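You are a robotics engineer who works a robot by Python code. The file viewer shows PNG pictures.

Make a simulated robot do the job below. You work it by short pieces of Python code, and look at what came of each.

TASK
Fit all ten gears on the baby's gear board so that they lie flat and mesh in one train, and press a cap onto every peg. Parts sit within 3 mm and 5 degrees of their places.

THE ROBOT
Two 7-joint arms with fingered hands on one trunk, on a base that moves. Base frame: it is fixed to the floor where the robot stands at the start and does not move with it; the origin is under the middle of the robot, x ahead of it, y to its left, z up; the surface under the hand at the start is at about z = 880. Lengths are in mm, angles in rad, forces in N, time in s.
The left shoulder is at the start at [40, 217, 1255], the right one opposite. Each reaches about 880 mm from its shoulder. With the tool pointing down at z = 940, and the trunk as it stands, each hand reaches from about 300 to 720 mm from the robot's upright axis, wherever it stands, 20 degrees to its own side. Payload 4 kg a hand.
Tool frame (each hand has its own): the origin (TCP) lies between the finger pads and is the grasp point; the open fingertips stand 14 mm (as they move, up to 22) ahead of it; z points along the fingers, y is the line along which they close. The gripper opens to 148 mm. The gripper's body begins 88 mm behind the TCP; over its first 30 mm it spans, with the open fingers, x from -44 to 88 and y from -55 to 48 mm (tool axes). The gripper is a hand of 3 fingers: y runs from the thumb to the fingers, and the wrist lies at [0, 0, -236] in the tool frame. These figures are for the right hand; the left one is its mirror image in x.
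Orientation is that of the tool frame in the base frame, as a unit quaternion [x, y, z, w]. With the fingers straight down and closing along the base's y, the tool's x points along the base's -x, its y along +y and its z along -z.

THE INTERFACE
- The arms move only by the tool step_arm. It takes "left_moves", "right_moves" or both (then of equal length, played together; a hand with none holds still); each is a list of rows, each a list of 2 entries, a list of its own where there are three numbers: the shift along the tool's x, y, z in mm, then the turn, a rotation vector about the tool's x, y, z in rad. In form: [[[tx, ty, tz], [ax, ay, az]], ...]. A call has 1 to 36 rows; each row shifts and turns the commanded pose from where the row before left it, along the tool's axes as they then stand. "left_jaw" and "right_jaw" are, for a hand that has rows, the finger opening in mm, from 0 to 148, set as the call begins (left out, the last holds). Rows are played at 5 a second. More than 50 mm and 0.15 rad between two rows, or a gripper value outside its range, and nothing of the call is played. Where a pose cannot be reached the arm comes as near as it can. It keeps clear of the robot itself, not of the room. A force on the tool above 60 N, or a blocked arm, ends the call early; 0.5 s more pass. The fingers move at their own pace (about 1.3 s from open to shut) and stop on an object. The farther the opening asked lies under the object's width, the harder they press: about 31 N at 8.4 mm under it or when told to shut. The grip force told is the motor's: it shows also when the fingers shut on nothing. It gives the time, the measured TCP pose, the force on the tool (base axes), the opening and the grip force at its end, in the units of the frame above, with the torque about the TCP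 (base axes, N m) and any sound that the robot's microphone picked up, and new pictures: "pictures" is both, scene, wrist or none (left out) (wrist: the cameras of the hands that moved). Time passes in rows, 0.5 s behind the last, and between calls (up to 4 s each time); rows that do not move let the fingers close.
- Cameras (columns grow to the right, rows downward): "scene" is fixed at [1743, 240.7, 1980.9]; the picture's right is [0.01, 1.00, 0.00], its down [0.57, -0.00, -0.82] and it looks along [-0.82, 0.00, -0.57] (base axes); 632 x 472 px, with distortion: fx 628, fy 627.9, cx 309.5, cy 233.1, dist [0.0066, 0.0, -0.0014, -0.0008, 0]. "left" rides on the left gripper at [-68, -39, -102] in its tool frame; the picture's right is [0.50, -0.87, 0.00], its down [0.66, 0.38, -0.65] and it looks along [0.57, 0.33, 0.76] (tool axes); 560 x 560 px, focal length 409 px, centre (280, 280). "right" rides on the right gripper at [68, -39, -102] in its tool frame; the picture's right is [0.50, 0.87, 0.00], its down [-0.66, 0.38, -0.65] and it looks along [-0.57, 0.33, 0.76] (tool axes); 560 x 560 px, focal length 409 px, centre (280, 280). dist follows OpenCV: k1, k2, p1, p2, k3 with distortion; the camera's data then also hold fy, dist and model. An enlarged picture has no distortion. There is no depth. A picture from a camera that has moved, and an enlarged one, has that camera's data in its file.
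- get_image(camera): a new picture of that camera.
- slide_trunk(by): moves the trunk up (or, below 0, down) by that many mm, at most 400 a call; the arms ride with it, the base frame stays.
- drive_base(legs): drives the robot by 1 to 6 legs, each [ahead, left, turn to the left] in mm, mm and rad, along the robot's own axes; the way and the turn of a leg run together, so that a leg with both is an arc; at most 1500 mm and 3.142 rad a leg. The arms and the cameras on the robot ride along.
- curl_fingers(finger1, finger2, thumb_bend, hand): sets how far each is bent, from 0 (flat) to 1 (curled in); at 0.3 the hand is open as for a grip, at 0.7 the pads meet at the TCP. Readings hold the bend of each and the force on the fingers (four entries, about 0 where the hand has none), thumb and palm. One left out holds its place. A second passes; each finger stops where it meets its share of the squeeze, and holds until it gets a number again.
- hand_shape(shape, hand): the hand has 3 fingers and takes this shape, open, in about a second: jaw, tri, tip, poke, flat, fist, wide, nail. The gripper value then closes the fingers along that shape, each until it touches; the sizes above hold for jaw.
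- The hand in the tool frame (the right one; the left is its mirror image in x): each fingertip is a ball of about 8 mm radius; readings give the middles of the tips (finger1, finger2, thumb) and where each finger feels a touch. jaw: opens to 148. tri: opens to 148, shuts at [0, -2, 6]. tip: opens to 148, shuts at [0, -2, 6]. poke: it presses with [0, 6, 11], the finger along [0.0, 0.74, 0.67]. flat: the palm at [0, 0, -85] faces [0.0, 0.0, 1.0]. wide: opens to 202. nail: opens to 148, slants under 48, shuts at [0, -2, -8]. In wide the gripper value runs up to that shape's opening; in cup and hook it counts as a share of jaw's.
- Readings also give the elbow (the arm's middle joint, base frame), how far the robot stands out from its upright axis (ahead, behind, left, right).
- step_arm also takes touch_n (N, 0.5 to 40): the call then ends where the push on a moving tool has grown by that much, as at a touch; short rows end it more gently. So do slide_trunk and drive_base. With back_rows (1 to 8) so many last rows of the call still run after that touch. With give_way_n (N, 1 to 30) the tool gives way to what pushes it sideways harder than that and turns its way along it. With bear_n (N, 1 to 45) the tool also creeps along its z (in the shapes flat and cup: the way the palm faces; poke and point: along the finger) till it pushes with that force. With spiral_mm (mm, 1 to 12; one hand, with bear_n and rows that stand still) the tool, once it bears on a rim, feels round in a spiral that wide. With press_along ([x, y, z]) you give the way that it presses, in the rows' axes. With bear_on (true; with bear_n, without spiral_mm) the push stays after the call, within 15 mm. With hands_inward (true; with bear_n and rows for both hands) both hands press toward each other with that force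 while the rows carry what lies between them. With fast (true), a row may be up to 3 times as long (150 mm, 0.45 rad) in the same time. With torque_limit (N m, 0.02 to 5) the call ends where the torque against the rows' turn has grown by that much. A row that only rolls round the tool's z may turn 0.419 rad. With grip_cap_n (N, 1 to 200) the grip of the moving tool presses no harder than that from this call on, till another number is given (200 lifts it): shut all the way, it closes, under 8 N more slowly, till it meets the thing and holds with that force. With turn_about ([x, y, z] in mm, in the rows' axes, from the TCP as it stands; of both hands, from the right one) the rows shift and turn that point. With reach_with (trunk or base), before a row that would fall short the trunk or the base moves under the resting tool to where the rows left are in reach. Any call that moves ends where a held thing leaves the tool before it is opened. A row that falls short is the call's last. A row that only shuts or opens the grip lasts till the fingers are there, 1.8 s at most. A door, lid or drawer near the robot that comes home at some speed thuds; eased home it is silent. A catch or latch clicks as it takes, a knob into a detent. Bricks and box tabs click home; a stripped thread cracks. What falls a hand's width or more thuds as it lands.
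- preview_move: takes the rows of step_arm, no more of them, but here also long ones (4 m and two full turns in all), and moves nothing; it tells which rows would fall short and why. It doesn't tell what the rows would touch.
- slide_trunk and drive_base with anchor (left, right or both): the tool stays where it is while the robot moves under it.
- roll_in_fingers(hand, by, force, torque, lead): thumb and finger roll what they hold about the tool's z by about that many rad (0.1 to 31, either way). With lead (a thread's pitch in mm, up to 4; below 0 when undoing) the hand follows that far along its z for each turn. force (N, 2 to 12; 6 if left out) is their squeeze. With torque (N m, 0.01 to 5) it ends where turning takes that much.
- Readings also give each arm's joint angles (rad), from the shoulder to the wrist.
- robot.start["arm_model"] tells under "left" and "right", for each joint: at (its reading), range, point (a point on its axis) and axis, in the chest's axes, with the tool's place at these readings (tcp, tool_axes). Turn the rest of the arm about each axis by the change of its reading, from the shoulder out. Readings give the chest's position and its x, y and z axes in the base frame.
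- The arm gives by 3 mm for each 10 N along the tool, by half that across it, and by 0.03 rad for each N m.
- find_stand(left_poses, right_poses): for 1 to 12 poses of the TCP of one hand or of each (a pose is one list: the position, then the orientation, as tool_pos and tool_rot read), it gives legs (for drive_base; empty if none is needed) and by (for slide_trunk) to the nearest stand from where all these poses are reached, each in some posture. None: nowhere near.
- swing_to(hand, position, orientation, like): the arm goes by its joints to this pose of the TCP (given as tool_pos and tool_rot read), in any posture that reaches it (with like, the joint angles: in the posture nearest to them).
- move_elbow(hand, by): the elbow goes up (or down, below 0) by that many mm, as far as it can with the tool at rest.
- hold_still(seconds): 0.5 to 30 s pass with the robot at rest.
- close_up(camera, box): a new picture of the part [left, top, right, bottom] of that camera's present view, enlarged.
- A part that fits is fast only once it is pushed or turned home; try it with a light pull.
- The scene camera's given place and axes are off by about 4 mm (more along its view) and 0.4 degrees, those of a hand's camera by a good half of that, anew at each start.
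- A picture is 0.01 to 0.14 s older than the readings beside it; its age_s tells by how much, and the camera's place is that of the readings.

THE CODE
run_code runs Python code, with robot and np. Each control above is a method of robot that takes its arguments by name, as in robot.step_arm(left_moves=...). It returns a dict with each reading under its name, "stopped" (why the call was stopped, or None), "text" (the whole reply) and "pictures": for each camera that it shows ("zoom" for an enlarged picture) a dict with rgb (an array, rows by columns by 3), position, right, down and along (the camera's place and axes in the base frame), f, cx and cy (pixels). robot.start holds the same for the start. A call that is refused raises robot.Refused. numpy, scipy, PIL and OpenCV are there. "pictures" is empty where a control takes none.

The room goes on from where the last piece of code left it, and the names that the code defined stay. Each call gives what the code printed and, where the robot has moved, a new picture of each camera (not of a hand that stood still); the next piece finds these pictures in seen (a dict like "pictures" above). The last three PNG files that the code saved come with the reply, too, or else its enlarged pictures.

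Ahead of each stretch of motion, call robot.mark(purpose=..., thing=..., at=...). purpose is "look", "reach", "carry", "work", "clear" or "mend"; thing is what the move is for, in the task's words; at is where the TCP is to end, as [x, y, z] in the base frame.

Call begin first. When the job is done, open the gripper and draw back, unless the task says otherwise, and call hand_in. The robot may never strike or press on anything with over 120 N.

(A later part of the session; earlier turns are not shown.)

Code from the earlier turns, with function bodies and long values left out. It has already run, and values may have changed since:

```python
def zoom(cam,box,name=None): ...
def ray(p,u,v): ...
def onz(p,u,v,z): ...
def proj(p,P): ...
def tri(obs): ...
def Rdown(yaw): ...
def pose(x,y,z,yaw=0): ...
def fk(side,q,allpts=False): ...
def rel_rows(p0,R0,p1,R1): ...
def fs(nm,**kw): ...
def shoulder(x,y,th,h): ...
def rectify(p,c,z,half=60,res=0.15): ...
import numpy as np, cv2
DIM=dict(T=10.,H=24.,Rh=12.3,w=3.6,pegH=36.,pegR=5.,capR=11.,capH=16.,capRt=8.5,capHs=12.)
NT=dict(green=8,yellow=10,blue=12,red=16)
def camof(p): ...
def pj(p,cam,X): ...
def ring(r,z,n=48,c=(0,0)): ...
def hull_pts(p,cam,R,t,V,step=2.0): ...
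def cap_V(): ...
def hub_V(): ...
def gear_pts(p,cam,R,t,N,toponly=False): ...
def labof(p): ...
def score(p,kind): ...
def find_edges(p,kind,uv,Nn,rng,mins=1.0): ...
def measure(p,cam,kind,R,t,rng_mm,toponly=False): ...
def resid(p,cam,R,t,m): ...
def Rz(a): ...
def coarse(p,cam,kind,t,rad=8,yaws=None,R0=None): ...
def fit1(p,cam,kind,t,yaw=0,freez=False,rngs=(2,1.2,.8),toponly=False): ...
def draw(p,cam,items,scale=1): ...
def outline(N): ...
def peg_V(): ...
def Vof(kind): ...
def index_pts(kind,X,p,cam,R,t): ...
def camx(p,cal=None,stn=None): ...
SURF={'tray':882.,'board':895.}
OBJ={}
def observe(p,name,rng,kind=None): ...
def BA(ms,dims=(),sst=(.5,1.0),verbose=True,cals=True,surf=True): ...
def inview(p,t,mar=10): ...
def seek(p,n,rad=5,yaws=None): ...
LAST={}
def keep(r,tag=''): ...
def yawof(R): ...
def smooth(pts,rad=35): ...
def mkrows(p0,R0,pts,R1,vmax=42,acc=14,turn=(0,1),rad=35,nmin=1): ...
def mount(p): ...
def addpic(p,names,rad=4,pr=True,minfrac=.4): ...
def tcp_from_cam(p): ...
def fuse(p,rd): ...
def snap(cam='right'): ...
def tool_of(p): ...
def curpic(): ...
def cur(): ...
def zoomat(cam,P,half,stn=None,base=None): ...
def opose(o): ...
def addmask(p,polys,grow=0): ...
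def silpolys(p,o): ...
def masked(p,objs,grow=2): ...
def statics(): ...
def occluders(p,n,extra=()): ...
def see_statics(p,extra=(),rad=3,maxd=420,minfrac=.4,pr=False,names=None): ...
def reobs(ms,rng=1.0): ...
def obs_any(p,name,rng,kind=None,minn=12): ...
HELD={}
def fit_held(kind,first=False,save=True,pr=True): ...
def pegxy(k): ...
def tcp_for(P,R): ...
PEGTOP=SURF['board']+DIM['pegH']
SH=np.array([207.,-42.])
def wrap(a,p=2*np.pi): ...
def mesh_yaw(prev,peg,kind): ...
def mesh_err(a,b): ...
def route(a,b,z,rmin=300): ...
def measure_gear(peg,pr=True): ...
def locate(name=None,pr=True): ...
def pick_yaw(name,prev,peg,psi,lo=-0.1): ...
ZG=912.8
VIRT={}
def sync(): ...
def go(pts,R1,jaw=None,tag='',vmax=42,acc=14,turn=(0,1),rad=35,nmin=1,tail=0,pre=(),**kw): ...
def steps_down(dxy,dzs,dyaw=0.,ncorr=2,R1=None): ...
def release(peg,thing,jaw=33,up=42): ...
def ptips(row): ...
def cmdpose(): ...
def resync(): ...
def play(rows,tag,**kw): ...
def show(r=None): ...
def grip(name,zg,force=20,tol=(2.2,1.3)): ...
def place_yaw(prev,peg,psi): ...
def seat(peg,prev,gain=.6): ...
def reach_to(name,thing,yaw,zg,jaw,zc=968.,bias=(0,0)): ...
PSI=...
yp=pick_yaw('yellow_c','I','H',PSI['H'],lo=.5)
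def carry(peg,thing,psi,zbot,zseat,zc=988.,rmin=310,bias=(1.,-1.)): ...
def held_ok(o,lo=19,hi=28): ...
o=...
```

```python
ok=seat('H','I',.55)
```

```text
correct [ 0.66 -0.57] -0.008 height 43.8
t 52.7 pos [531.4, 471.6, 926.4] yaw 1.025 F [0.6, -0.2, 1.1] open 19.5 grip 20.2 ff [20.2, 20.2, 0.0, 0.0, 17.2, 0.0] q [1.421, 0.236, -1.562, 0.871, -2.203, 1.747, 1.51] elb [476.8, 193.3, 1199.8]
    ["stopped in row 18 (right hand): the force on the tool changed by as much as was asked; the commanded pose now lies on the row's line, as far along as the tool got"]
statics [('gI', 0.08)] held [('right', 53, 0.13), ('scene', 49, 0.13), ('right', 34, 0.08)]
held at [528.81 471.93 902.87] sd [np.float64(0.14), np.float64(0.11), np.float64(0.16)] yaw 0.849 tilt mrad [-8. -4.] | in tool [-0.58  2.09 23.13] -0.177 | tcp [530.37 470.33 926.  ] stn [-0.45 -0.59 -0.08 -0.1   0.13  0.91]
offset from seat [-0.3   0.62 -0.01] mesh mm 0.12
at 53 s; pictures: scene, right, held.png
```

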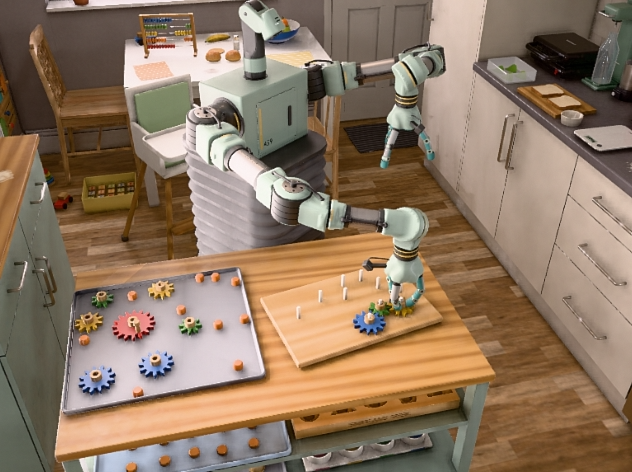

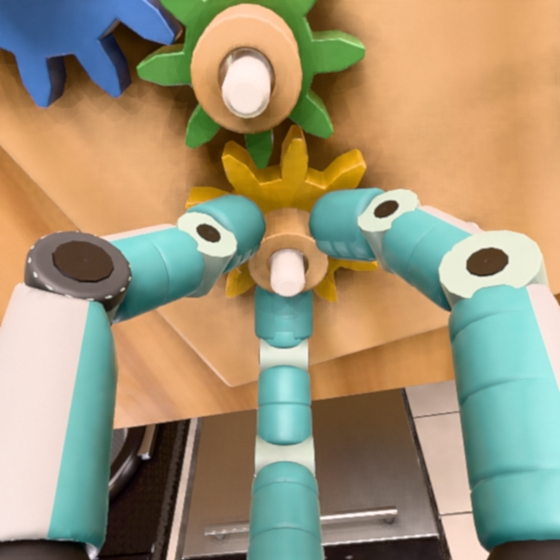

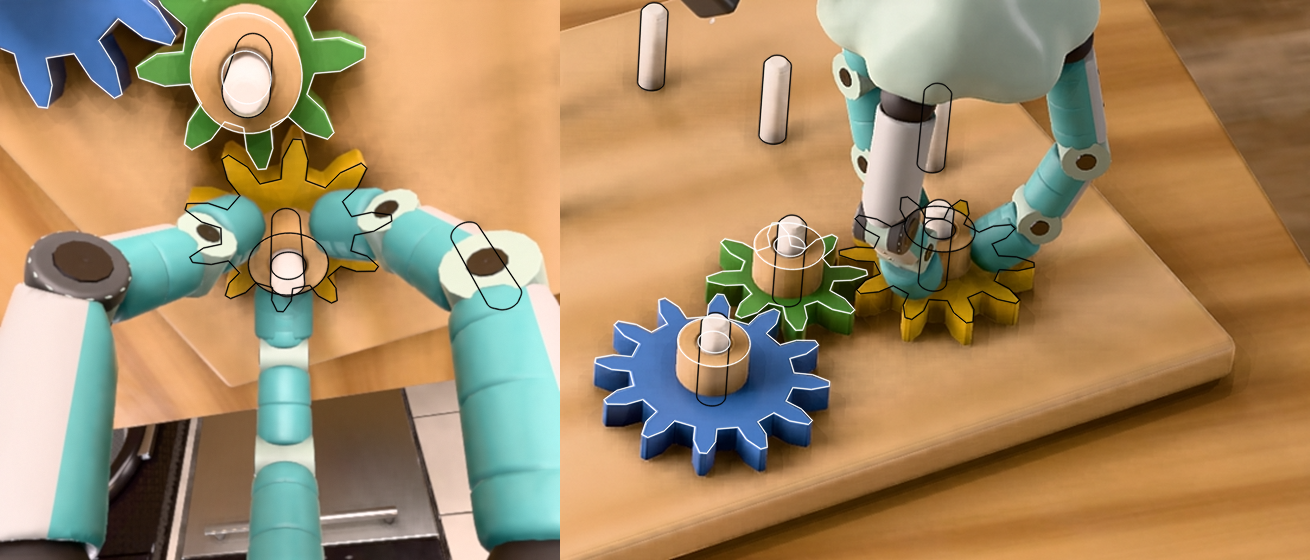

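```python
def cycle(last,lastthing,name,peg,lo=.4,yp=None):
    release(last,lastthing);measure_gear(last)
    thing=OBJ[name]['kind']+' gear'
    if yp is None: yp=pick_yaw(name,last,peg,PSI[peg],lo=lo)
    print('pick yaw',round(yp,3))
    r=reach_to(name,thing,yp,ZG+.5,38)
    if not r or r['stopped']: return None
    o=grip(name,ZG-.2,tol=(2.6,1.8))
    if not held_ok(o,17): return None
    measure_gear(last)
    return carry(peg,thing,place_yaw(last,peg,PSI[peg]),PEGTOP+8,SURF['board'],bias=(1.3,-1.1))
o=cycle('H','yellow gear','blue_b','G')
```

```text
t 56.0 pos [530.2, 468.9, 967.1] yaw 1.025 F [-0.3, -0.4, 0.6] open 32.0 grip 0.0 ff [0.0, 0.1, 0.1, 0.1, 0.0, 0.0] q [1.492, 0.262, -1.573, 0.93, -2.189, 1.815, 1.508] elb [487.2, 186.5, 1226.1]
gear H off peg [-0.38  0.3 ] yaw 0.781 was 0.849 rms 0.16 60 83
pick yaw -0.28
t 61.1 pos [709.8, -123.4, 912.8] yaw -0.277 F [-0.4, 0.0, 0.2] open 36.6 grip 0.1 ff [0.0, 0.1, 0.1, 0.1, 0.1, 0.0] q [1.087, 1.614, -1.463, 1.475, -1.915, 1.417, 2.154] elb [490.5, -269.7, 1251.7]
seen [('blue_b', 0.09), ('c9', 0.16)] tcp [ 709.23 -121.94  912.62] stn [ 0.18  0.47  0.49 -0.07 -1.07  1.02]
   part - tcp [-0.55  0.09]
   actual-cmd [ 0.55 -0.09 -0.68]
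t 62.2 pos [709.3, -123.2, 912.9] yaw -0.277 F [-0.4, -0.4, -1.7] open 21.0 grip 20.2 ff [17.4, 17.2, 0.1, 0.0, 17.4, 0.1] q [1.086, 1.616, -1.463, 1.478, -1.915, 1.415, 2.155] elb [490.5, -269.7, 1251.7]
statics [('c9', 0.15)] held [('right', 78, 0.07), ('scene', 78, 0.08), ('right', 32, 0.08)]
held at [ 709.11 -120.7   888.94] sd [np.float64(0.16), np.float64(0.11), np.float64(0.15)] yaw 0.085 tilt mrad [  7. -11.] | in tool [ 0.27  0.86 23.6 ] 0.361 | tcp [ 709.17 -121.66  912.54] stn [ 0.64  0.56  0.33  0.32 -0.72  0.28]
gear H off peg [-0.38  0.36] yaw 0.781 was 0.781 rms 0.12 70 83
t 67.7 pos [465.1, 476.1, 970.0] yaw 0.618 F [0.1, -0.3, -0.4] open 21.5 grip 20.0 ff [17.2, 16.8, 0.1, 0.0, 18.8, 0.0] q [1.438, 0.237, -1.461, 1.131, -2.349, 1.922, 2.079] elb [479.7, 188.8, 1209.9]
statics [('gI', 0.19)] held [('right', 80, 0.17), ('scene', 64, 0.08), ('right', 31, 0.04)]
held at [464.39 477.84 945.44] sd [np.float64(0.17), np.float64(0.12), np.float64(0.15)] yaw 1.007 tilt mrad [18. -7.] | in tool [-0.23  1.05 24.33] 0.391 | tcp [464.75 476.72 969.77] stn [ 0.13  0.25 -0.18  0.66 -0.17 -0.05]
offset from peg top [ 0.83 -0.79  6.9 ] actual-cmd [-0.83 -0.27 -0.37]
at 68 s; pictures: scene, right, held.png
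```

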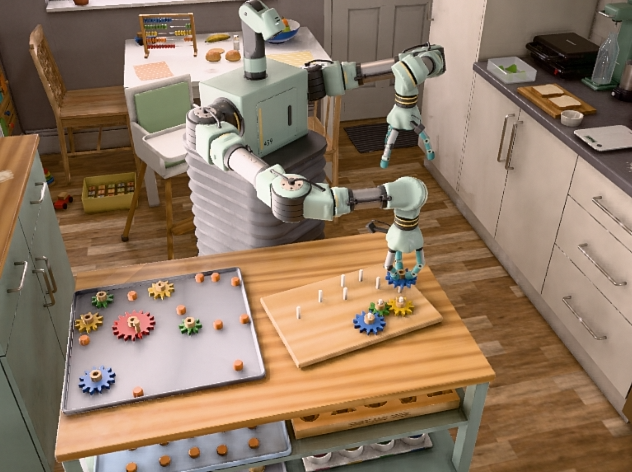

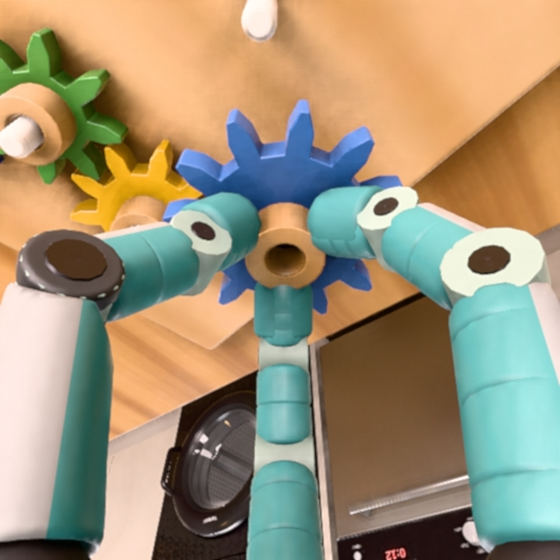

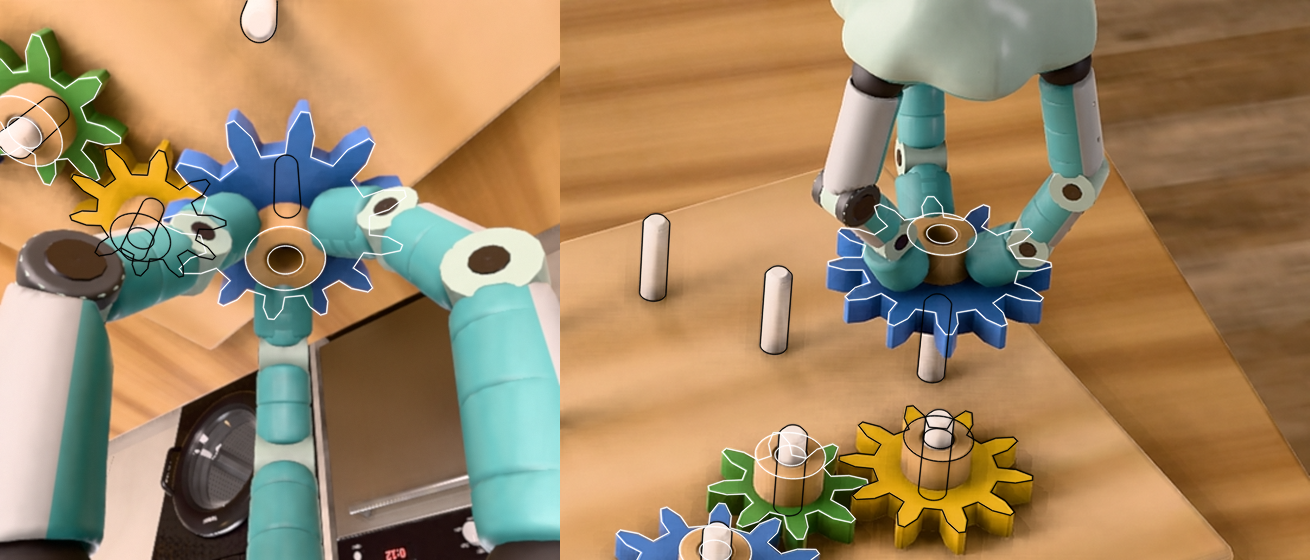

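```python
ok=seat('G','H',.7)
```

```text
correct [-0.58  0.55] -0.029 height 42.6
t 72.1 pos [464.5, 477.9, 927.4] yaw 0.588 F [-1.4, 0.8, -0.8] open 21.6 grip 20.3 ff [18.7, 18.2, 0.0, 0.1, 19.8, 0.0] q [1.365, 0.222, -1.461, 1.087, -2.37, 1.854, 2.114] elb [475.3, 197.0, 1183.3]
    ["stopped in row 18 (right hand): the force on the tool changed by as much as was asked; the commanded pose now lies on the row's line, as far along as the tool got"]
statics [('F', 0.05), ('gH', 0.17)] held [('right', 78, 0.1), ('scene', 41, 0.08), ('right', 32, 0.05)]
held at [464.05 478.32 902.9 ] sd [np.float64(0.11), np.float64(0.1), np.float64(0.11)] yaw 0.957 tilt mrad [-2. -5.] | in tool [-0.15  1.14 24.09] 0.366 | tcp [464.5  477.28 927.  ] stn [ 0.32 -0.75  0.24  1.09 -0.26  1.63]
offset from seat [ 0.48 -0.31  0.01] mesh mm 0.75
at 72 s; pictures: scene, right, held.png
```

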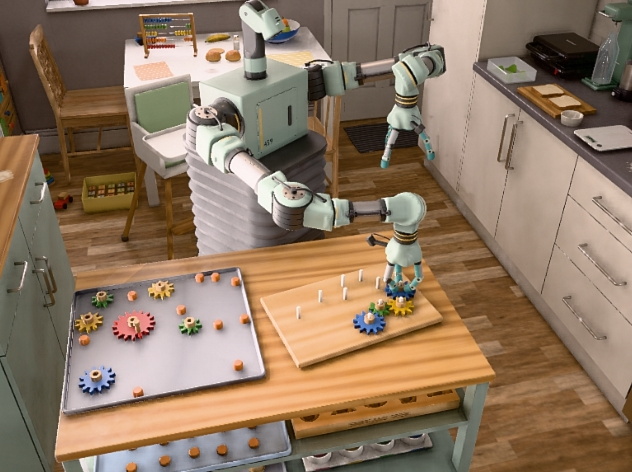

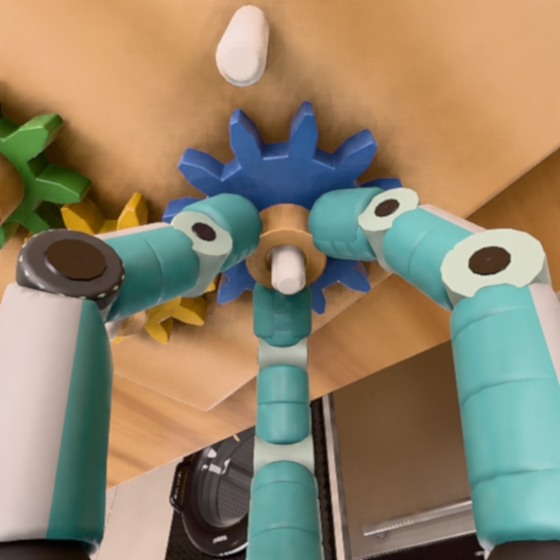

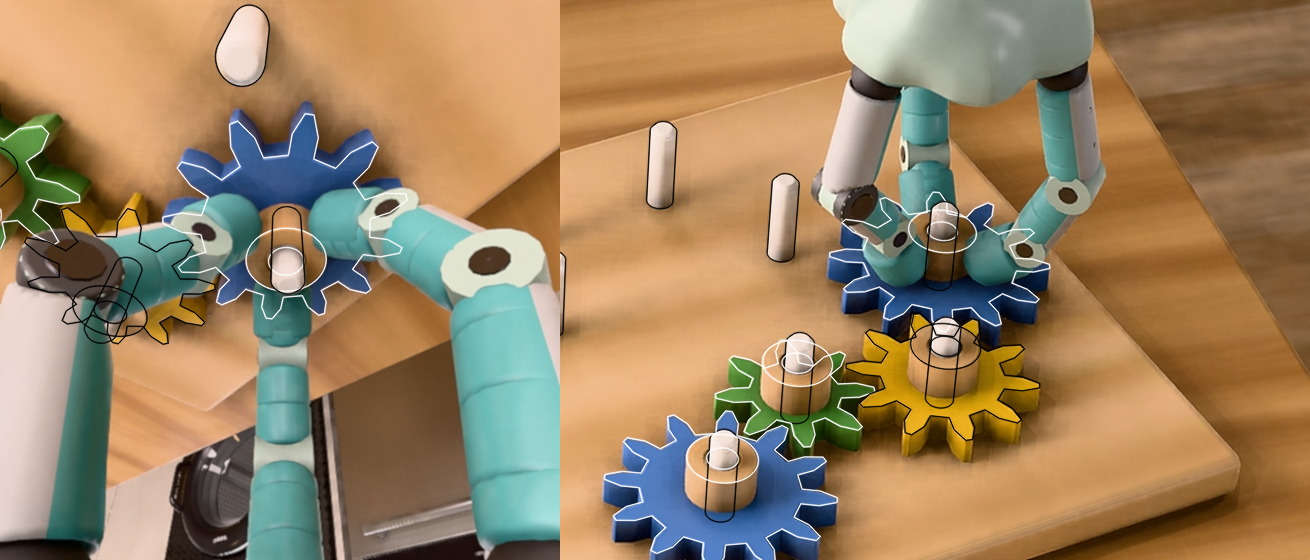

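```python
o=cycle('G','blue gear','green_b','F',lo=-.2)
```

```text
t 74.6 pos [463.4, 477.0, 970.2] yaw 0.588 F [0.5, 0.2, 0.2] open 32.8 grip 0.0 ff [0.1, 0.0, 0.0, 0.1, 0.0, 0.0] q [1.44, 0.236, -1.464, 1.131, -2.346, 1.923, 2.108] elb [480.3, 194.5, 1210.5]
gear G off peg [ 0.44 -0.47] yaw 0.957 was 0.957 rms 0.15 68 97
pick yaw -0.328
t 78.8 pos [580.4, -62.3, 912.8] yaw -0.332 F [-0.1, -0.3, 0.5] open 38.1 grip 0.2 ff [0.0, 0.0, 0.0, 0.1, 0.1, 0.0] q [0.906, 1.714, -1.365, 2.063, -2.087, 1.332, 2.779] elb [470.7, -294.1, 1274.8]
seen [('green_b', 0.09), ('c8', 0.15)] tcp [580.34 -62.83 913.55] stn [ 0.18  0.09  0.38  0.49 -0.84  1.82]
   part - tcp [0.24 0.96]
   actual-cmd [-0.24 -0.96  0.25]
t 80.9 pos [579.0, -61.0, 914.5] yaw -0.332 F [0.1, -0.2, 0.5] open 22.0 grip 20.3 ff [17.6, 18.4, 0.0, 0.0, 18.1, 0.1] q [0.906, 1.712, -1.363, 2.066, -2.091, 1.333, 2.784] elb [472.1, -291.6, 1270.6]
statics [('c8', 0.17)] held [('right', 34, 0.1), ('scene', 43, 0.15), ('right', 26, 0.11)]
held at [580.87 -60.99 889.46] sd [np.float64(0.28), np.float64(0.15), np.float64(0.25)] yaw 0.082 tilt mrad [ 2. 11.] | in tool [-0.95  0.47 24.16] 0.411 | tcp [579.86 -61.14 913.62] stn [ 0.61 -0.3  -0.5   0.33 -0.44  2.63]
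gear G off peg [ 0.44 -0.46] yaw 0.958 was 0.957 rms 0.14 73 97
t 85.8 pos [448.4, 418.8, 970.8] yaw 0.182 F [0.5, 0.1, 0.0] open 22.0 grip 20.4 ff [15.9, 18.7, 0.0, 0.0, 18.1, 0.0] q [1.346, 0.387, -1.344, 1.482, -2.503, 2.077, 2.601] elb [511.9, 145.1, 1181.4]
statics [('C', 0.1), ('E', 0.12)] held [('right', 35, 0.26), ('scene', 33, 0.06), ('right', 25, 0.07)]
held at [448.16 419.72 945.75] sd [np.float64(0.17), np.float64(0.1), np.float64(0.13)] yaw 0.589 tilt mrad [11. -4.] | in tool [-1.28  0.57 23.8 ] 0.406 | tcp [447.01 418.89 969.54] stn [-0.38 -0.16 -0.13  0.17  0.31 -0.73]
offset from peg top [ 1.57 -1.51  7.2 ] actual-cmd [-0.02 -0.61 -1.16]
at 86 s; pictures: scene, right, held.png
```

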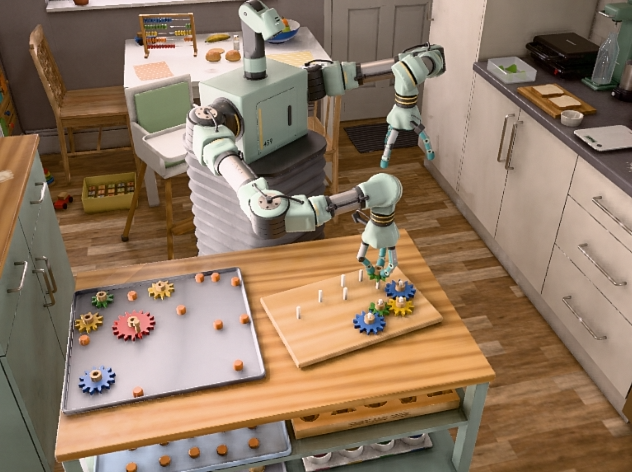

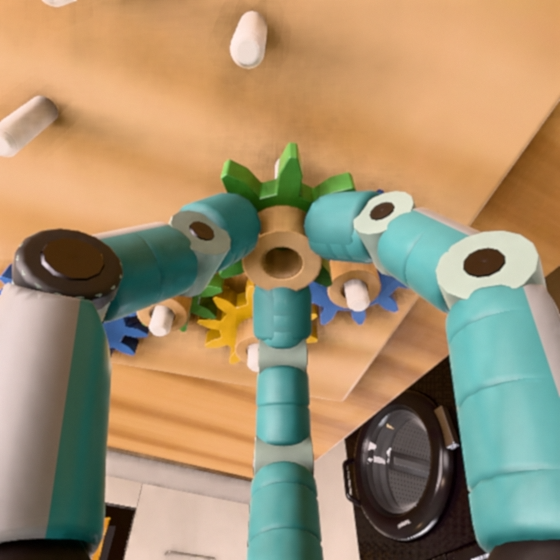

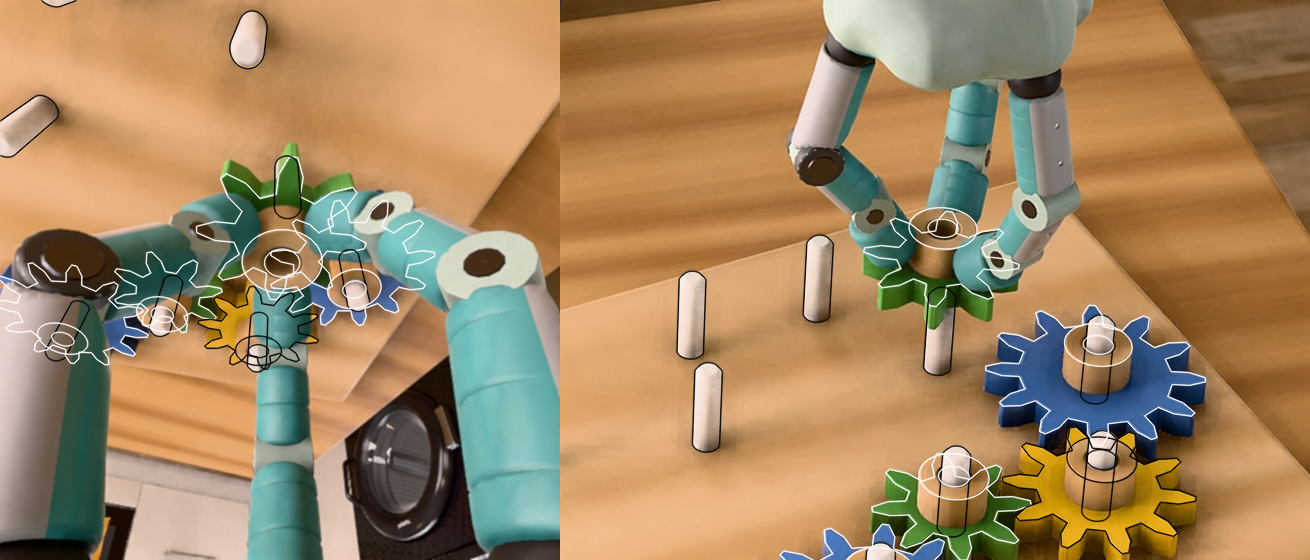

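```python
ok=seat('F','G',.75)
```

```text
correct [-1.18  1.13] 0.005 height 42.9
t 90.2 pos [445.3, 421.3, 927.2] yaw 0.182 F [0.7, -0.2, 1.2] open 22.9 grip 19.7 ff [16.6, 19.4, 0.1, 0.0, 20.2, 0.1] q [1.267, 0.374, -1.349, 1.447, -2.534, 2.004, 2.616] elb [505.9, 142.5, 1155.1]
    ["stopped in row 18 (right hand): the force on the tool changed by as much as was asked; the commanded pose now lies on the row's line, as far along as the tool got"]
statics [('E', 0.09), ('gI', 0.26), ('gH', 0.11)] held [('right', 34, 0.1), ('scene', 31, 0.07), ('right', 26, 0.09)]
held at [446.6  420.64 903.17] sd [np.float64(0.16), np.float64(0.09), np.float64(0.12)] yaw 0.598 tilt mrad [ 1. -8.] | in tool [-1.34  0.18 23.56] 0.414 | tcp [445.29 420.17 926.73] stn [-0.23 -0.76 -0.09  0.59 -0.48  0.7 ]
offset from seat [ 0.01 -0.6   0.28] mesh mm -0.1
at 90 s; pictures: scene, right, held.png
```

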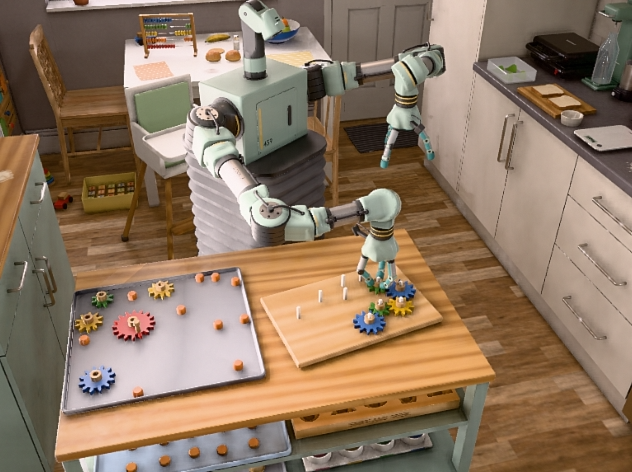

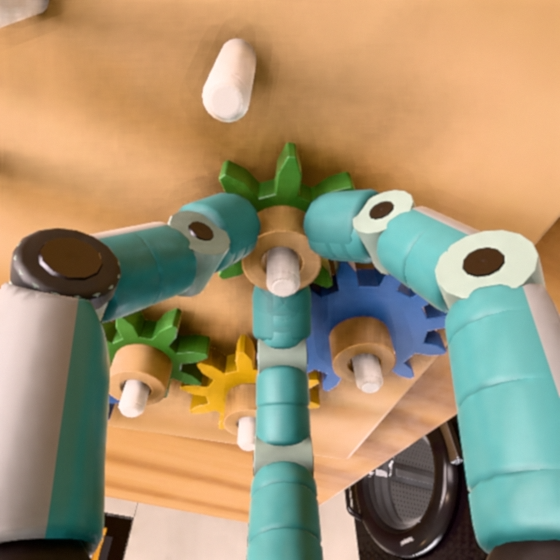

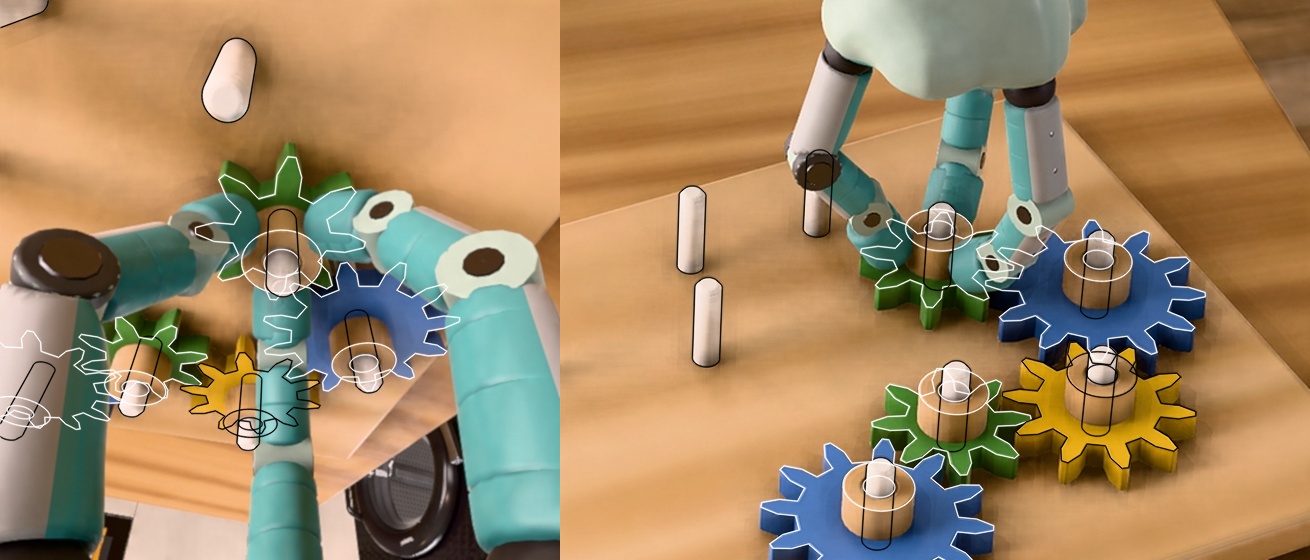

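```python
def pv(pts,yaw,start=None):
    rows=mkrows(VIRT['p'],VIRT['R'],pts,Rdown(yaw),42,12,(0,.75),30)
    return robot.preview_move(right_moves=rows)['text'].split('\n')[0]
p0=VIRT['p']+[0,0,42]
for n in ['yellow_a','yellow_b','green_a','blue_c','red']:
    T=np.array([OBJ[n]['x'],OBJ[n]['y'],913.])
    print(n,T,np.linalg.norm(T[:2]-SH).round(),pv([p0]+route(p0,T,968)+[[T[0],T[1],968],T],0.1))
T=np.array([OBJ['yellow_a']['x'],OBJ['yellow_a']['y'],913.])
for yaw in [0.1,0.4]:
    print(pv([p0,[525,60,968],[T[0]+50,T[1]+40,960],[T[0],T[1],936],T],yaw))
```

```text
yellow_a [ 438.44 -161.61  913.  ] 261.0 every row is in reach
yellow_b [ 565.6  -320.01  913.  ] 454.0 every row is in reach
green_a [ 478.13 -309.45  913.  ] 381.0 every row is in reach
blue_c [ 755.95 -247.17  913.  ] 586.0 every row is in reach
red [ 576.1  -204.23  913.  ] 403.0 every row is in reach
every row is in reach
every row is in reach
at 90 s; pictures: scene
```

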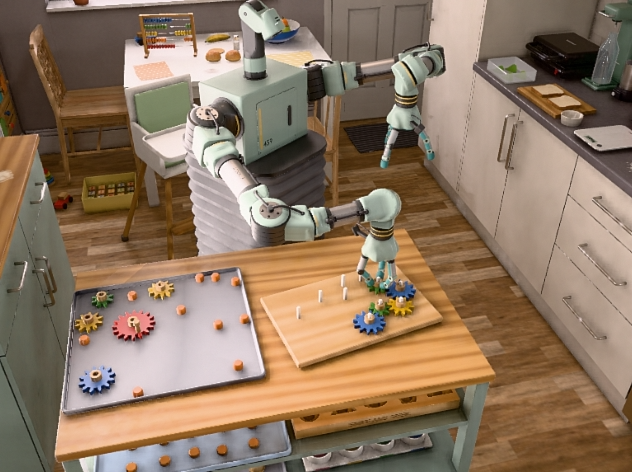

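```python
release('F','green gear');measure_gear('F')
yp=pick_yaw('yellow_a','F','E',PSI['E'],lo=.5);print('pick yaw',yp)
o=OBJ['yellow_a'];T=np.array([o['x'],o['y'],ZG+.5])
robot.mark(purpose='reach',thing='yellow gear',at=[float(a) for a in T])
r=go([[515,60,968],[T[0]+52,T[1]+50,962],[T[0],T[1],938],T],yp,jaw=38,tag='reach yellow_a',turn=(0,.75),rad=60,acc=12,vmax=38)
if r: locate('yellow_a');print('actual-cmd',cur()[0]-VIRT['p'],LAST['chest position'])
```

```text
t 92.9 pos [445.5, 420.2, 969.0] yaw 0.182 F [0.5, 0.5, 0.2] open 32.7 grip 0.1 ff [0.0, 0.1, 0.0, 0.0, 0.0, 0.0] q [1.344, 0.384, -1.347, 1.484, -2.501, 2.073, 2.609] elb [508.5, 146.2, 1182.1]
gear F off peg [-0.28 -0.75] yaw 0.601 was 0.598 rms 0.11 46 52
pick yaw 0.4209141751760619
t 98.2 pos [438.8, -160.6, 914.5] yaw 0.419 F [-0.7, -1.0, -0.2] open 38.6 grip 0.1 ff [0.0, 0.0, 0.1, 0.0, 0.1, 0.0] q [1.016, 2.093, -1.824, 2.466, -2.314, 1.061, 2.225] elb [366.8, -362.2, 1332.2]
seen [('yellow_a', 0.18), ('c3', 0.13), ('c4', 0.15), ('c6', 0.22)] tcp [ 439.35 -161.96  913.73] stn [ 0.74 -1.03  0.58 -1.12 -0.47 -1.12]
   part - tcp [-0.91  0.36]
actual-cmd [ 0.91 -0.36  0.43] [16.1, 69.7, 1255.2]
at 98 s; pictures: scene, right, 254_zoom.png
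```

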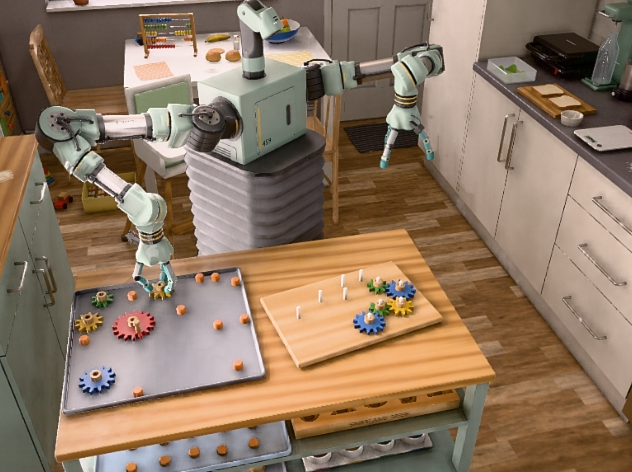

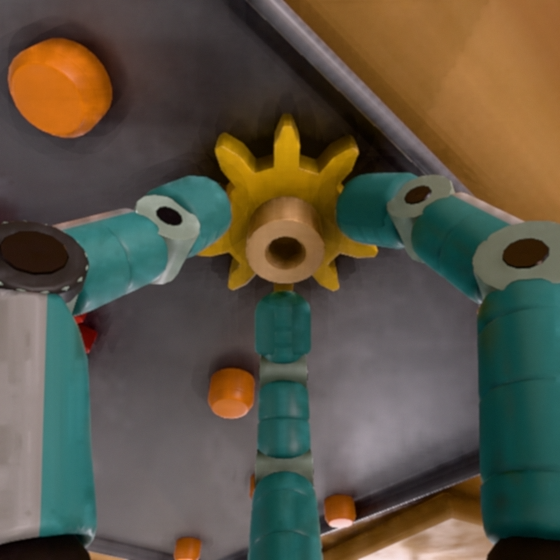

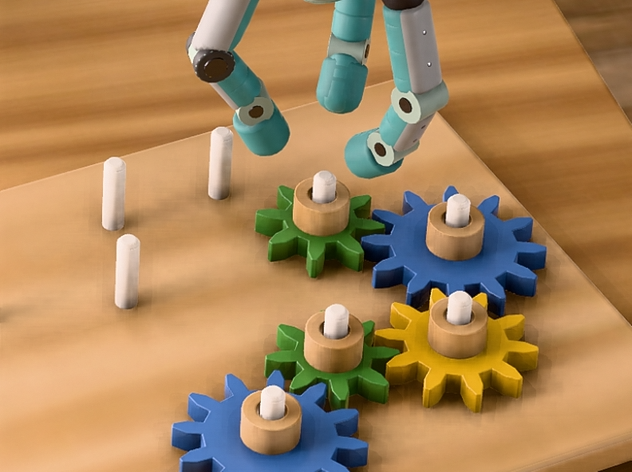

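```python
def carry(peg,thing,psi,zbot,zseat,zc=988.,rmin=310,bias=(.3,0),via=None):
    R1=Rdown(psi);T=tcp_for([*(pegxy(peg)+bias),zbot],R1);p0=VIRT['p']
    robot.mark(purpose='carry',thing=thing,at=[float(T[0]),float(T[1]),float(T[2]-zbot+zseat)])
    if via is None: via=[[p0[0],p0[1],zc]]+route(p0,T,zc,rmin)
    r=go(via+[[T[0],T[1],zc],T],R1,tag='hover '+peg,turn=(.1,.88),rad=40,acc=12)
    if r is None: return None
    o=fit_held(HELD['kind']);print('offset from peg top',opose(o)[1]-[*pegxy(peg),PEGTOP],'actual-cmd',cur()[0]-VIRT['p']);return o
o=grip('yellow_a',ZG,tol=(2.6,1.8))
if held_ok(o,17):
    measure_gear('F');p0=VIRT['p']
    o=carry('E','yellow gear',place_yaw('F','E',PSI['E']),PEGTOP+8,SURF['board'],via=[[p0[0],p0[1],942],[p0[0]+52,p0[1]+45,972],[512,60,988]])
```

```text
t 99.5 pos [438.7, -160.6, 914.4] yaw 0.417 F [0.5, 0.0, 0.5] open 20.8 grip 19.9 ff [18.7, 18.3, 0.1, 0.1, 19.0, 0.1] q [1.016, 2.093, -1.826, 2.466, -2.314, 1.061, 2.225] elb [366.2, -363.5, 1330.0]
statics [('c3', 0.14), ('c4', 0.11), ('c6', 0.27)] held [('right', 50, 0.16), ('scene', 46, 0.09), ('right', 32, 0.13)]
held at [ 439.06 -160.57  888.34] sd [np.float64(0.13), np.float64(0.12), np.float64(0.11)] yaw 0.287 tilt mrad [10.  8.] | in tool [-0.5   1.26 25.41] -0.13 | tcp [ 439.15 -161.89  913.76] stn [ 0.65 -1.    0.69 -0.89 -0.82 -0.32]
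gear F off peg [-0.29 -0.73] yaw 0.601 was 0.601 rms 0.11 47 52
t 104.4 pos [417.7, 378.0, 972.7] yaw 1.015 F [-0.7, -0.4, 0.0] open 20.4 grip 20.1 ff [17.5, 19.6, 0.1, 0.0, 20.1, 0.0] q [1.323, 0.468, -1.339, 1.73, -2.505, 2.124, 1.908] elb [524.6, 118.2, 1175.0]
statics [('C', 0.07), ('D', 0.07)] held [('right', 48, 0.17), ('scene', 54, 0.08), ('right', 31, 0.1)]
held at [416.81 378.2  946.26] sd [np.float64(0.15), np.float64(0.11), np.float64(0.14)] yaw 0.943 tilt mrad [11.  8.] | in tool [-0.94  0.71 25.47] -0.072 | tcp [417.04 377.   971.73] stn [-0.15 -0.78 -0.45 -0.22  0.3  -0.37]
offset from peg top [2.2  0.4  7.71] actual-cmd [ 1.33  0.29 -0.23]
at 104 s; pictures: scene, right, held.png
```

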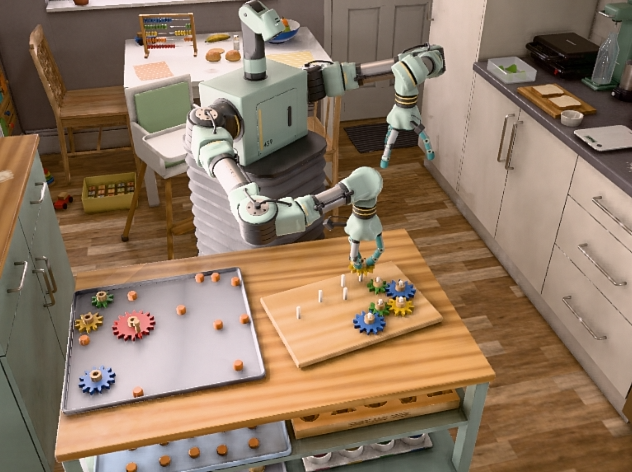

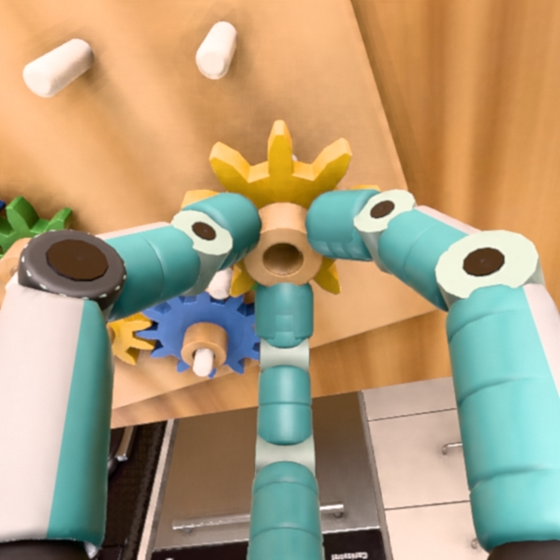

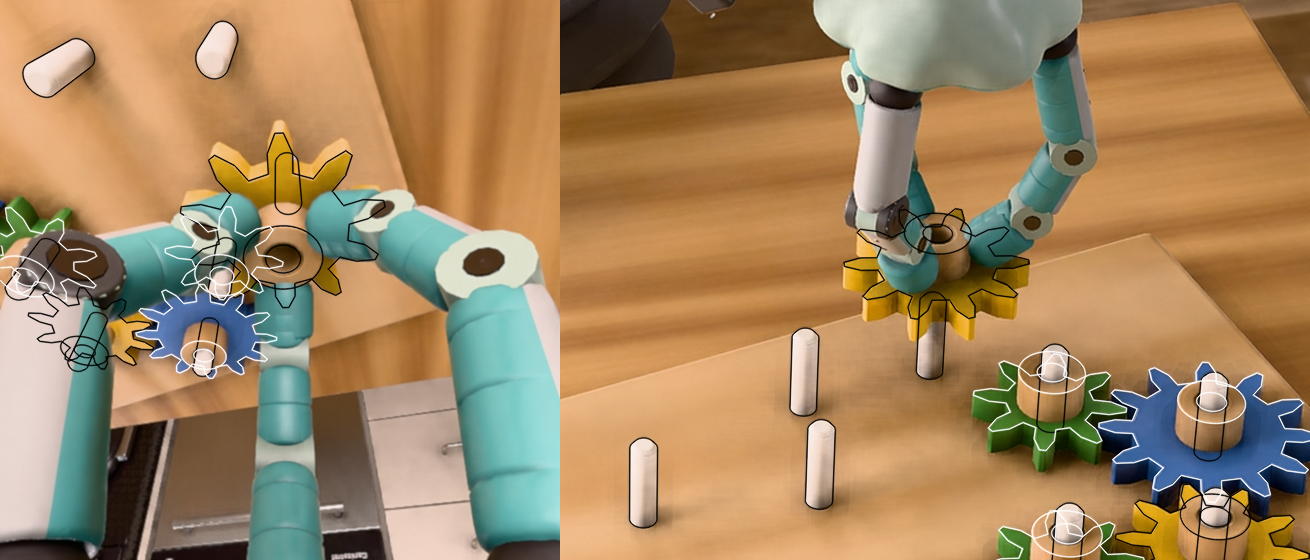

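```python
ok=seat('E','F',.8)
```

```text
correct [-1.76 -0.32] -0.053 height 43.4
t 108.7 pos [414.1, 377.0, 927.7] yaw 0.963 F [-0.5, -0.3, 2.4] open 20.5 grip 20.1 ff [17.1, 19.3, 0.0, 0.1, 20.7, 0.0] q [1.246, 0.461, -1.379, 1.702, -2.525, 2.023, 1.998] elb [519.5, 113.6, 1151.5]
    ["stopped in row 18 (right hand): the force on the tool changed by as much as was asked; the commanded pose now lies on the row's line, as far along as the tool got"]
statics [('D', 0.04), ('gG', 0.14)] held [('right', 49, 0.11), ('scene', 41, 0.1), ('right', 29, 0.05)]
held at [414.13 377.33 902.94] sd [np.float64(0.13), np.float64(0.1), np.float64(0.13)] yaw 0.889 tilt mrad [-3. -3.] | in tool [-1.02  0.2  25.2 ] -0.074 | tcp [413.83 376.43 928.15] stn [ 0.06 -0.99  0.05 -0.13  0.43 -0.54]
offset from seat [-0.48 -0.47  0.06] mesh mm 0.01
at 109 s; pictures: scene, right, held.png
```

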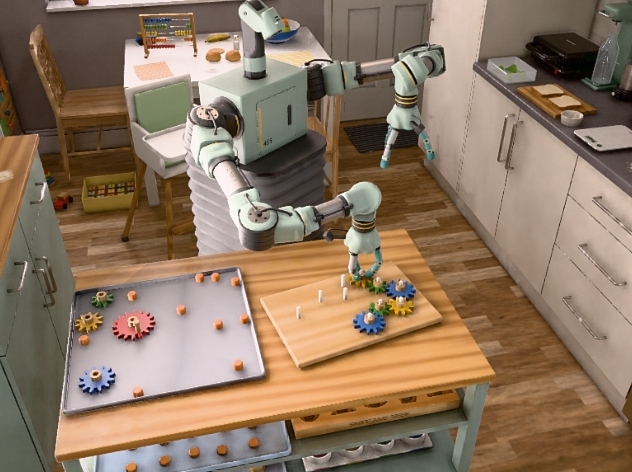

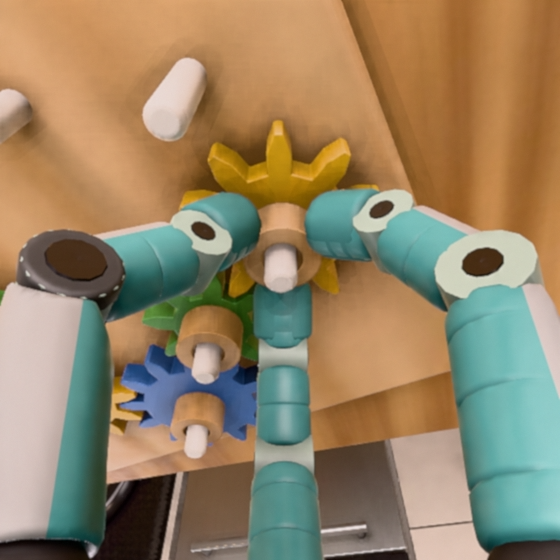

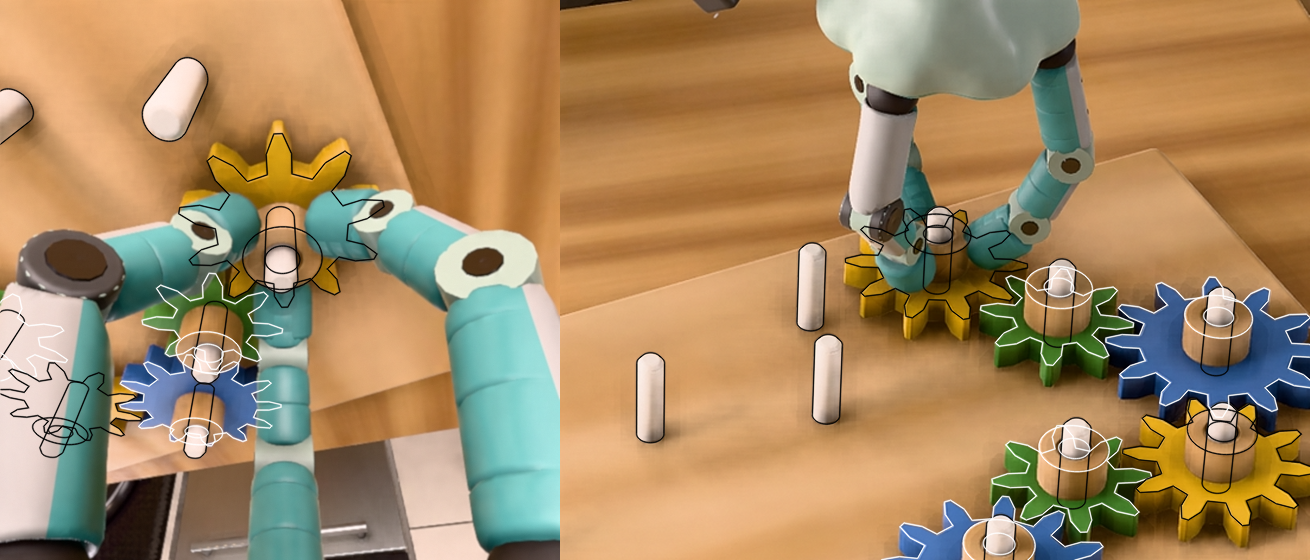

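```python
def cycle(last,lastthing,name,peg,lo=.4,yp=None,bias=(-.3,0)):
    release(last,lastthing);measure_gear(last)
    thing=OBJ[name]['kind']+' gear'
    if yp is None: yp=pick_yaw(name,last,peg,PSI[peg],lo=lo)
    print('pick yaw',round(yp,3))
    r=reach_to(name,thing,yp,ZG+.3,38)
    if not r or r['stopped']: return None
    o=grip(name,ZG-.2,tol=(2.8,1.8))
    if not held_ok(o,17): return None
    measure_gear(last)
    return carry(peg,thing,place_yaw(last,peg,PSI[peg]),PEGTOP+8,SURF['board'],bias=bias)
o=cycle('E','yellow gear','green_a','D',lo=.3)
```

```text
t 111.3 pos [414.7, 376.5, 970.0] yaw 0.963 F [0.0, 0.4, -0.9] open 33.6 grip 0.0 ff [0.0, 0.0, 0.0, 0.0, 0.0, 0.0] q [1.326, 0.469, -1.365, 1.737, -2.484, 2.089, 1.991] elb [525.3, 117.2, 1177.3]
gear E off peg [-0.65 -0.4 ] yaw 0.888 was 0.889 rms 0.18 58 81
pick yaw -0.302
t 116.6 pos [478.5, -310.7, 911.5] yaw -0.303 F [0.7, 0.4, -1.0] open 39.2 grip 0.0 ff [0.0, 0.0, 0.1, 0.1, 0.0, 0.0] q [1.011, 2.271, -1.937, 2.03, -1.778, 0.817, 2.206] elb [307.8, -378.7, 1360.4]
seen [('yellow_b', 0.21), ('red', 0.15), ('c7', 0.2)] tcp [ 478.89 -309.82  912.04] stn [0.64 0.62 0.69 1.43 0.6  0.09]
   part - tcp [-0.76  0.37]
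   actual-cmd [ 0.76 -0.37 -1.06]
t 117.7 pos [478.5, -310.8, 911.5] yaw -0.303 F [0.2, 0.3, 0.4] open 21.9 grip 20.2 ff [16.9, 17.3, 0.1, 0.0, 16.7, 0.0] q [1.011, 2.271, -1.936, 2.03, -1.778, 0.817, 2.206] elb [307.9, -378.2, 1363.9]
statics [('yellow_b', 0.19), ('red', 0.16), ('c3', 0.18), ('c7', 0.21)] held [('right', 28, 0.1), ('scene', 39, 0.07), ('right', 32, 0.08)]
held at [ 479.29 -309.48  888.49] sd [np.float64(0.17), np.float64(0.11), np.float64(0.1)] yaw 0.598 tilt mrad [-16.  -3.] | in tool [-0.12  0.41 23.46] 0.9 | tcp [ 479.09 -309.87  911.96] stn [0.8  0.52 0.57 1.92 0.26 0.73]
gear E off peg [-0.66 -0.37] yaw 0.887 was 0.888 rms 0.15 63 81
t 123.1 pos [437.7, 328.1, 969.4] yaw 0.491 F [0.1, 0.7, -0.4] open 22.6 grip 19.8 ff [17.5, 19.0, 0.0, 0.0, 17.0, 0.1] q [1.262, 0.604, -1.29, 1.871, -2.534, 2.152, 2.407] elb [543.2, 68.8, 1168.2]
statics [('B', 0.08), ('gJ', 0.13), ('gI', 0.26), ('gG', 0.25), ('gF', 0.14)] held [('right', 28, 0.13), ('scene', 35, 0.13), ('right', 19, 0.05)]
held at [436.6  329.14 945.38] sd [np.float64(0.21), np.float64(0.13), np.float64(0.13)] yaw 1.376 tilt mrad [10. -7.] | in tool [-0.86  0.72 23.56] 0.885 | tcp [436.27 328.04 968.94] stn [-0.77  0.08  0.26  0.38 -0.    0.28]
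offset from peg top [0.4  0.78 6.84] actual-cmd [ 0.28  0.1  -1.07]
at 123 s; pictures: scene, right, held.png
```

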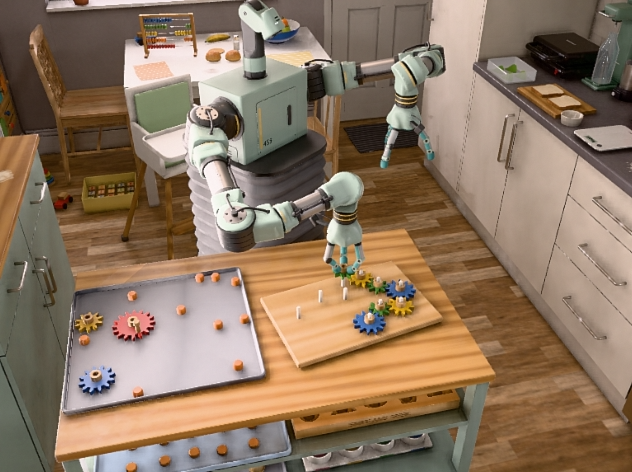

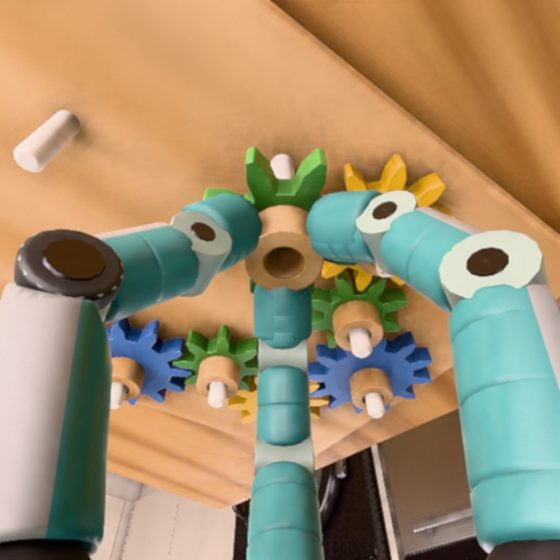

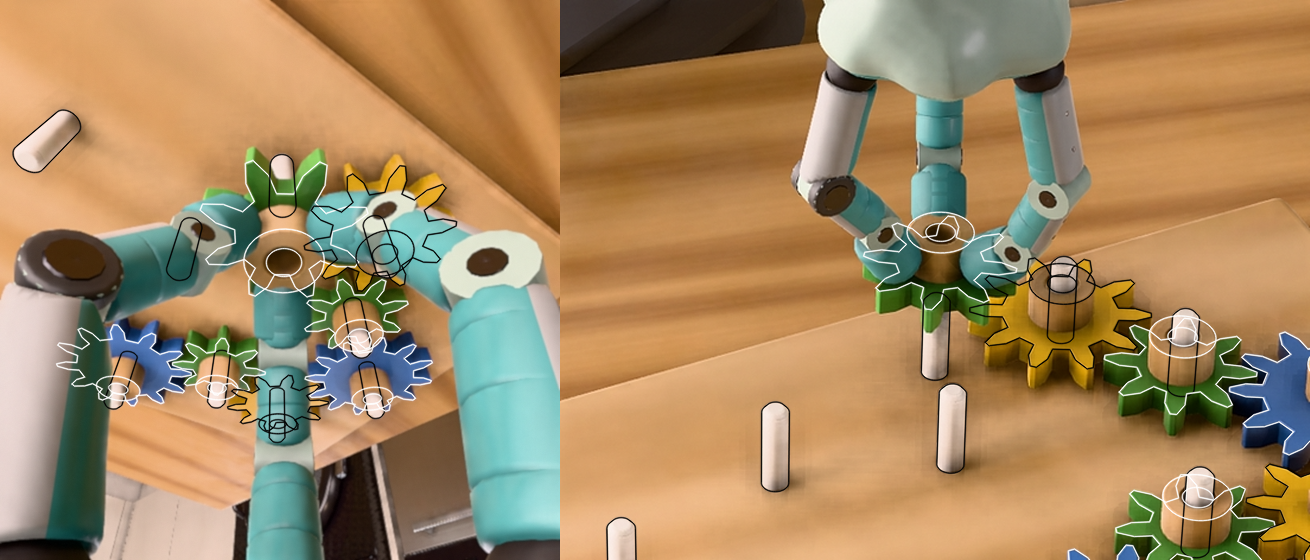

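```python
ok=seat('D','E',.5)
```

```text
correct [-0.2  -0.39] 0.013 height 42.5
t 127.5 pos [436.4, 327.3, 926.5] yaw 0.501 F [0.2, 0.1, 1.9] open 22.5 grip 19.9 ff [18.1, 19.1, 0.0, 0.0, 17.5, 0.1] q [1.178, 0.6, -1.306, 1.845, -2.576, 2.075, 2.414] elb [533.7, 62.9, 1142.0]
    ["stopped in row 18 (right hand): the force on the tool changed by as much as was asked; the commanded pose now lies on the row's line, as far along as the tool got"]
statics [('C', 0.05), ('gJ', 0.14), ('gI', 0.27), ('gG', 0.2), ('gF', 0.17)] held [('right', 27, 0.13), ('scene', 30, 0.07), ('right', 19, 0.05)]
held at [435.79 328.24 902.82] sd [np.float64(0.2), np.float64(0.12), np.float64(0.14)] yaw 1.396 tilt mrad [ 3. -9.] | in tool [-0.91  0.72 23.58] 0.894 | tcp [435.43 327.09 926.4 ] stn [-0.39 -0.54  0.54  0.73 -0.77  0.39]
offset from seat [-0.41 -0.12 -0.07] mesh mm -0.16
at 128 s; pictures: scene, right, held.png
```

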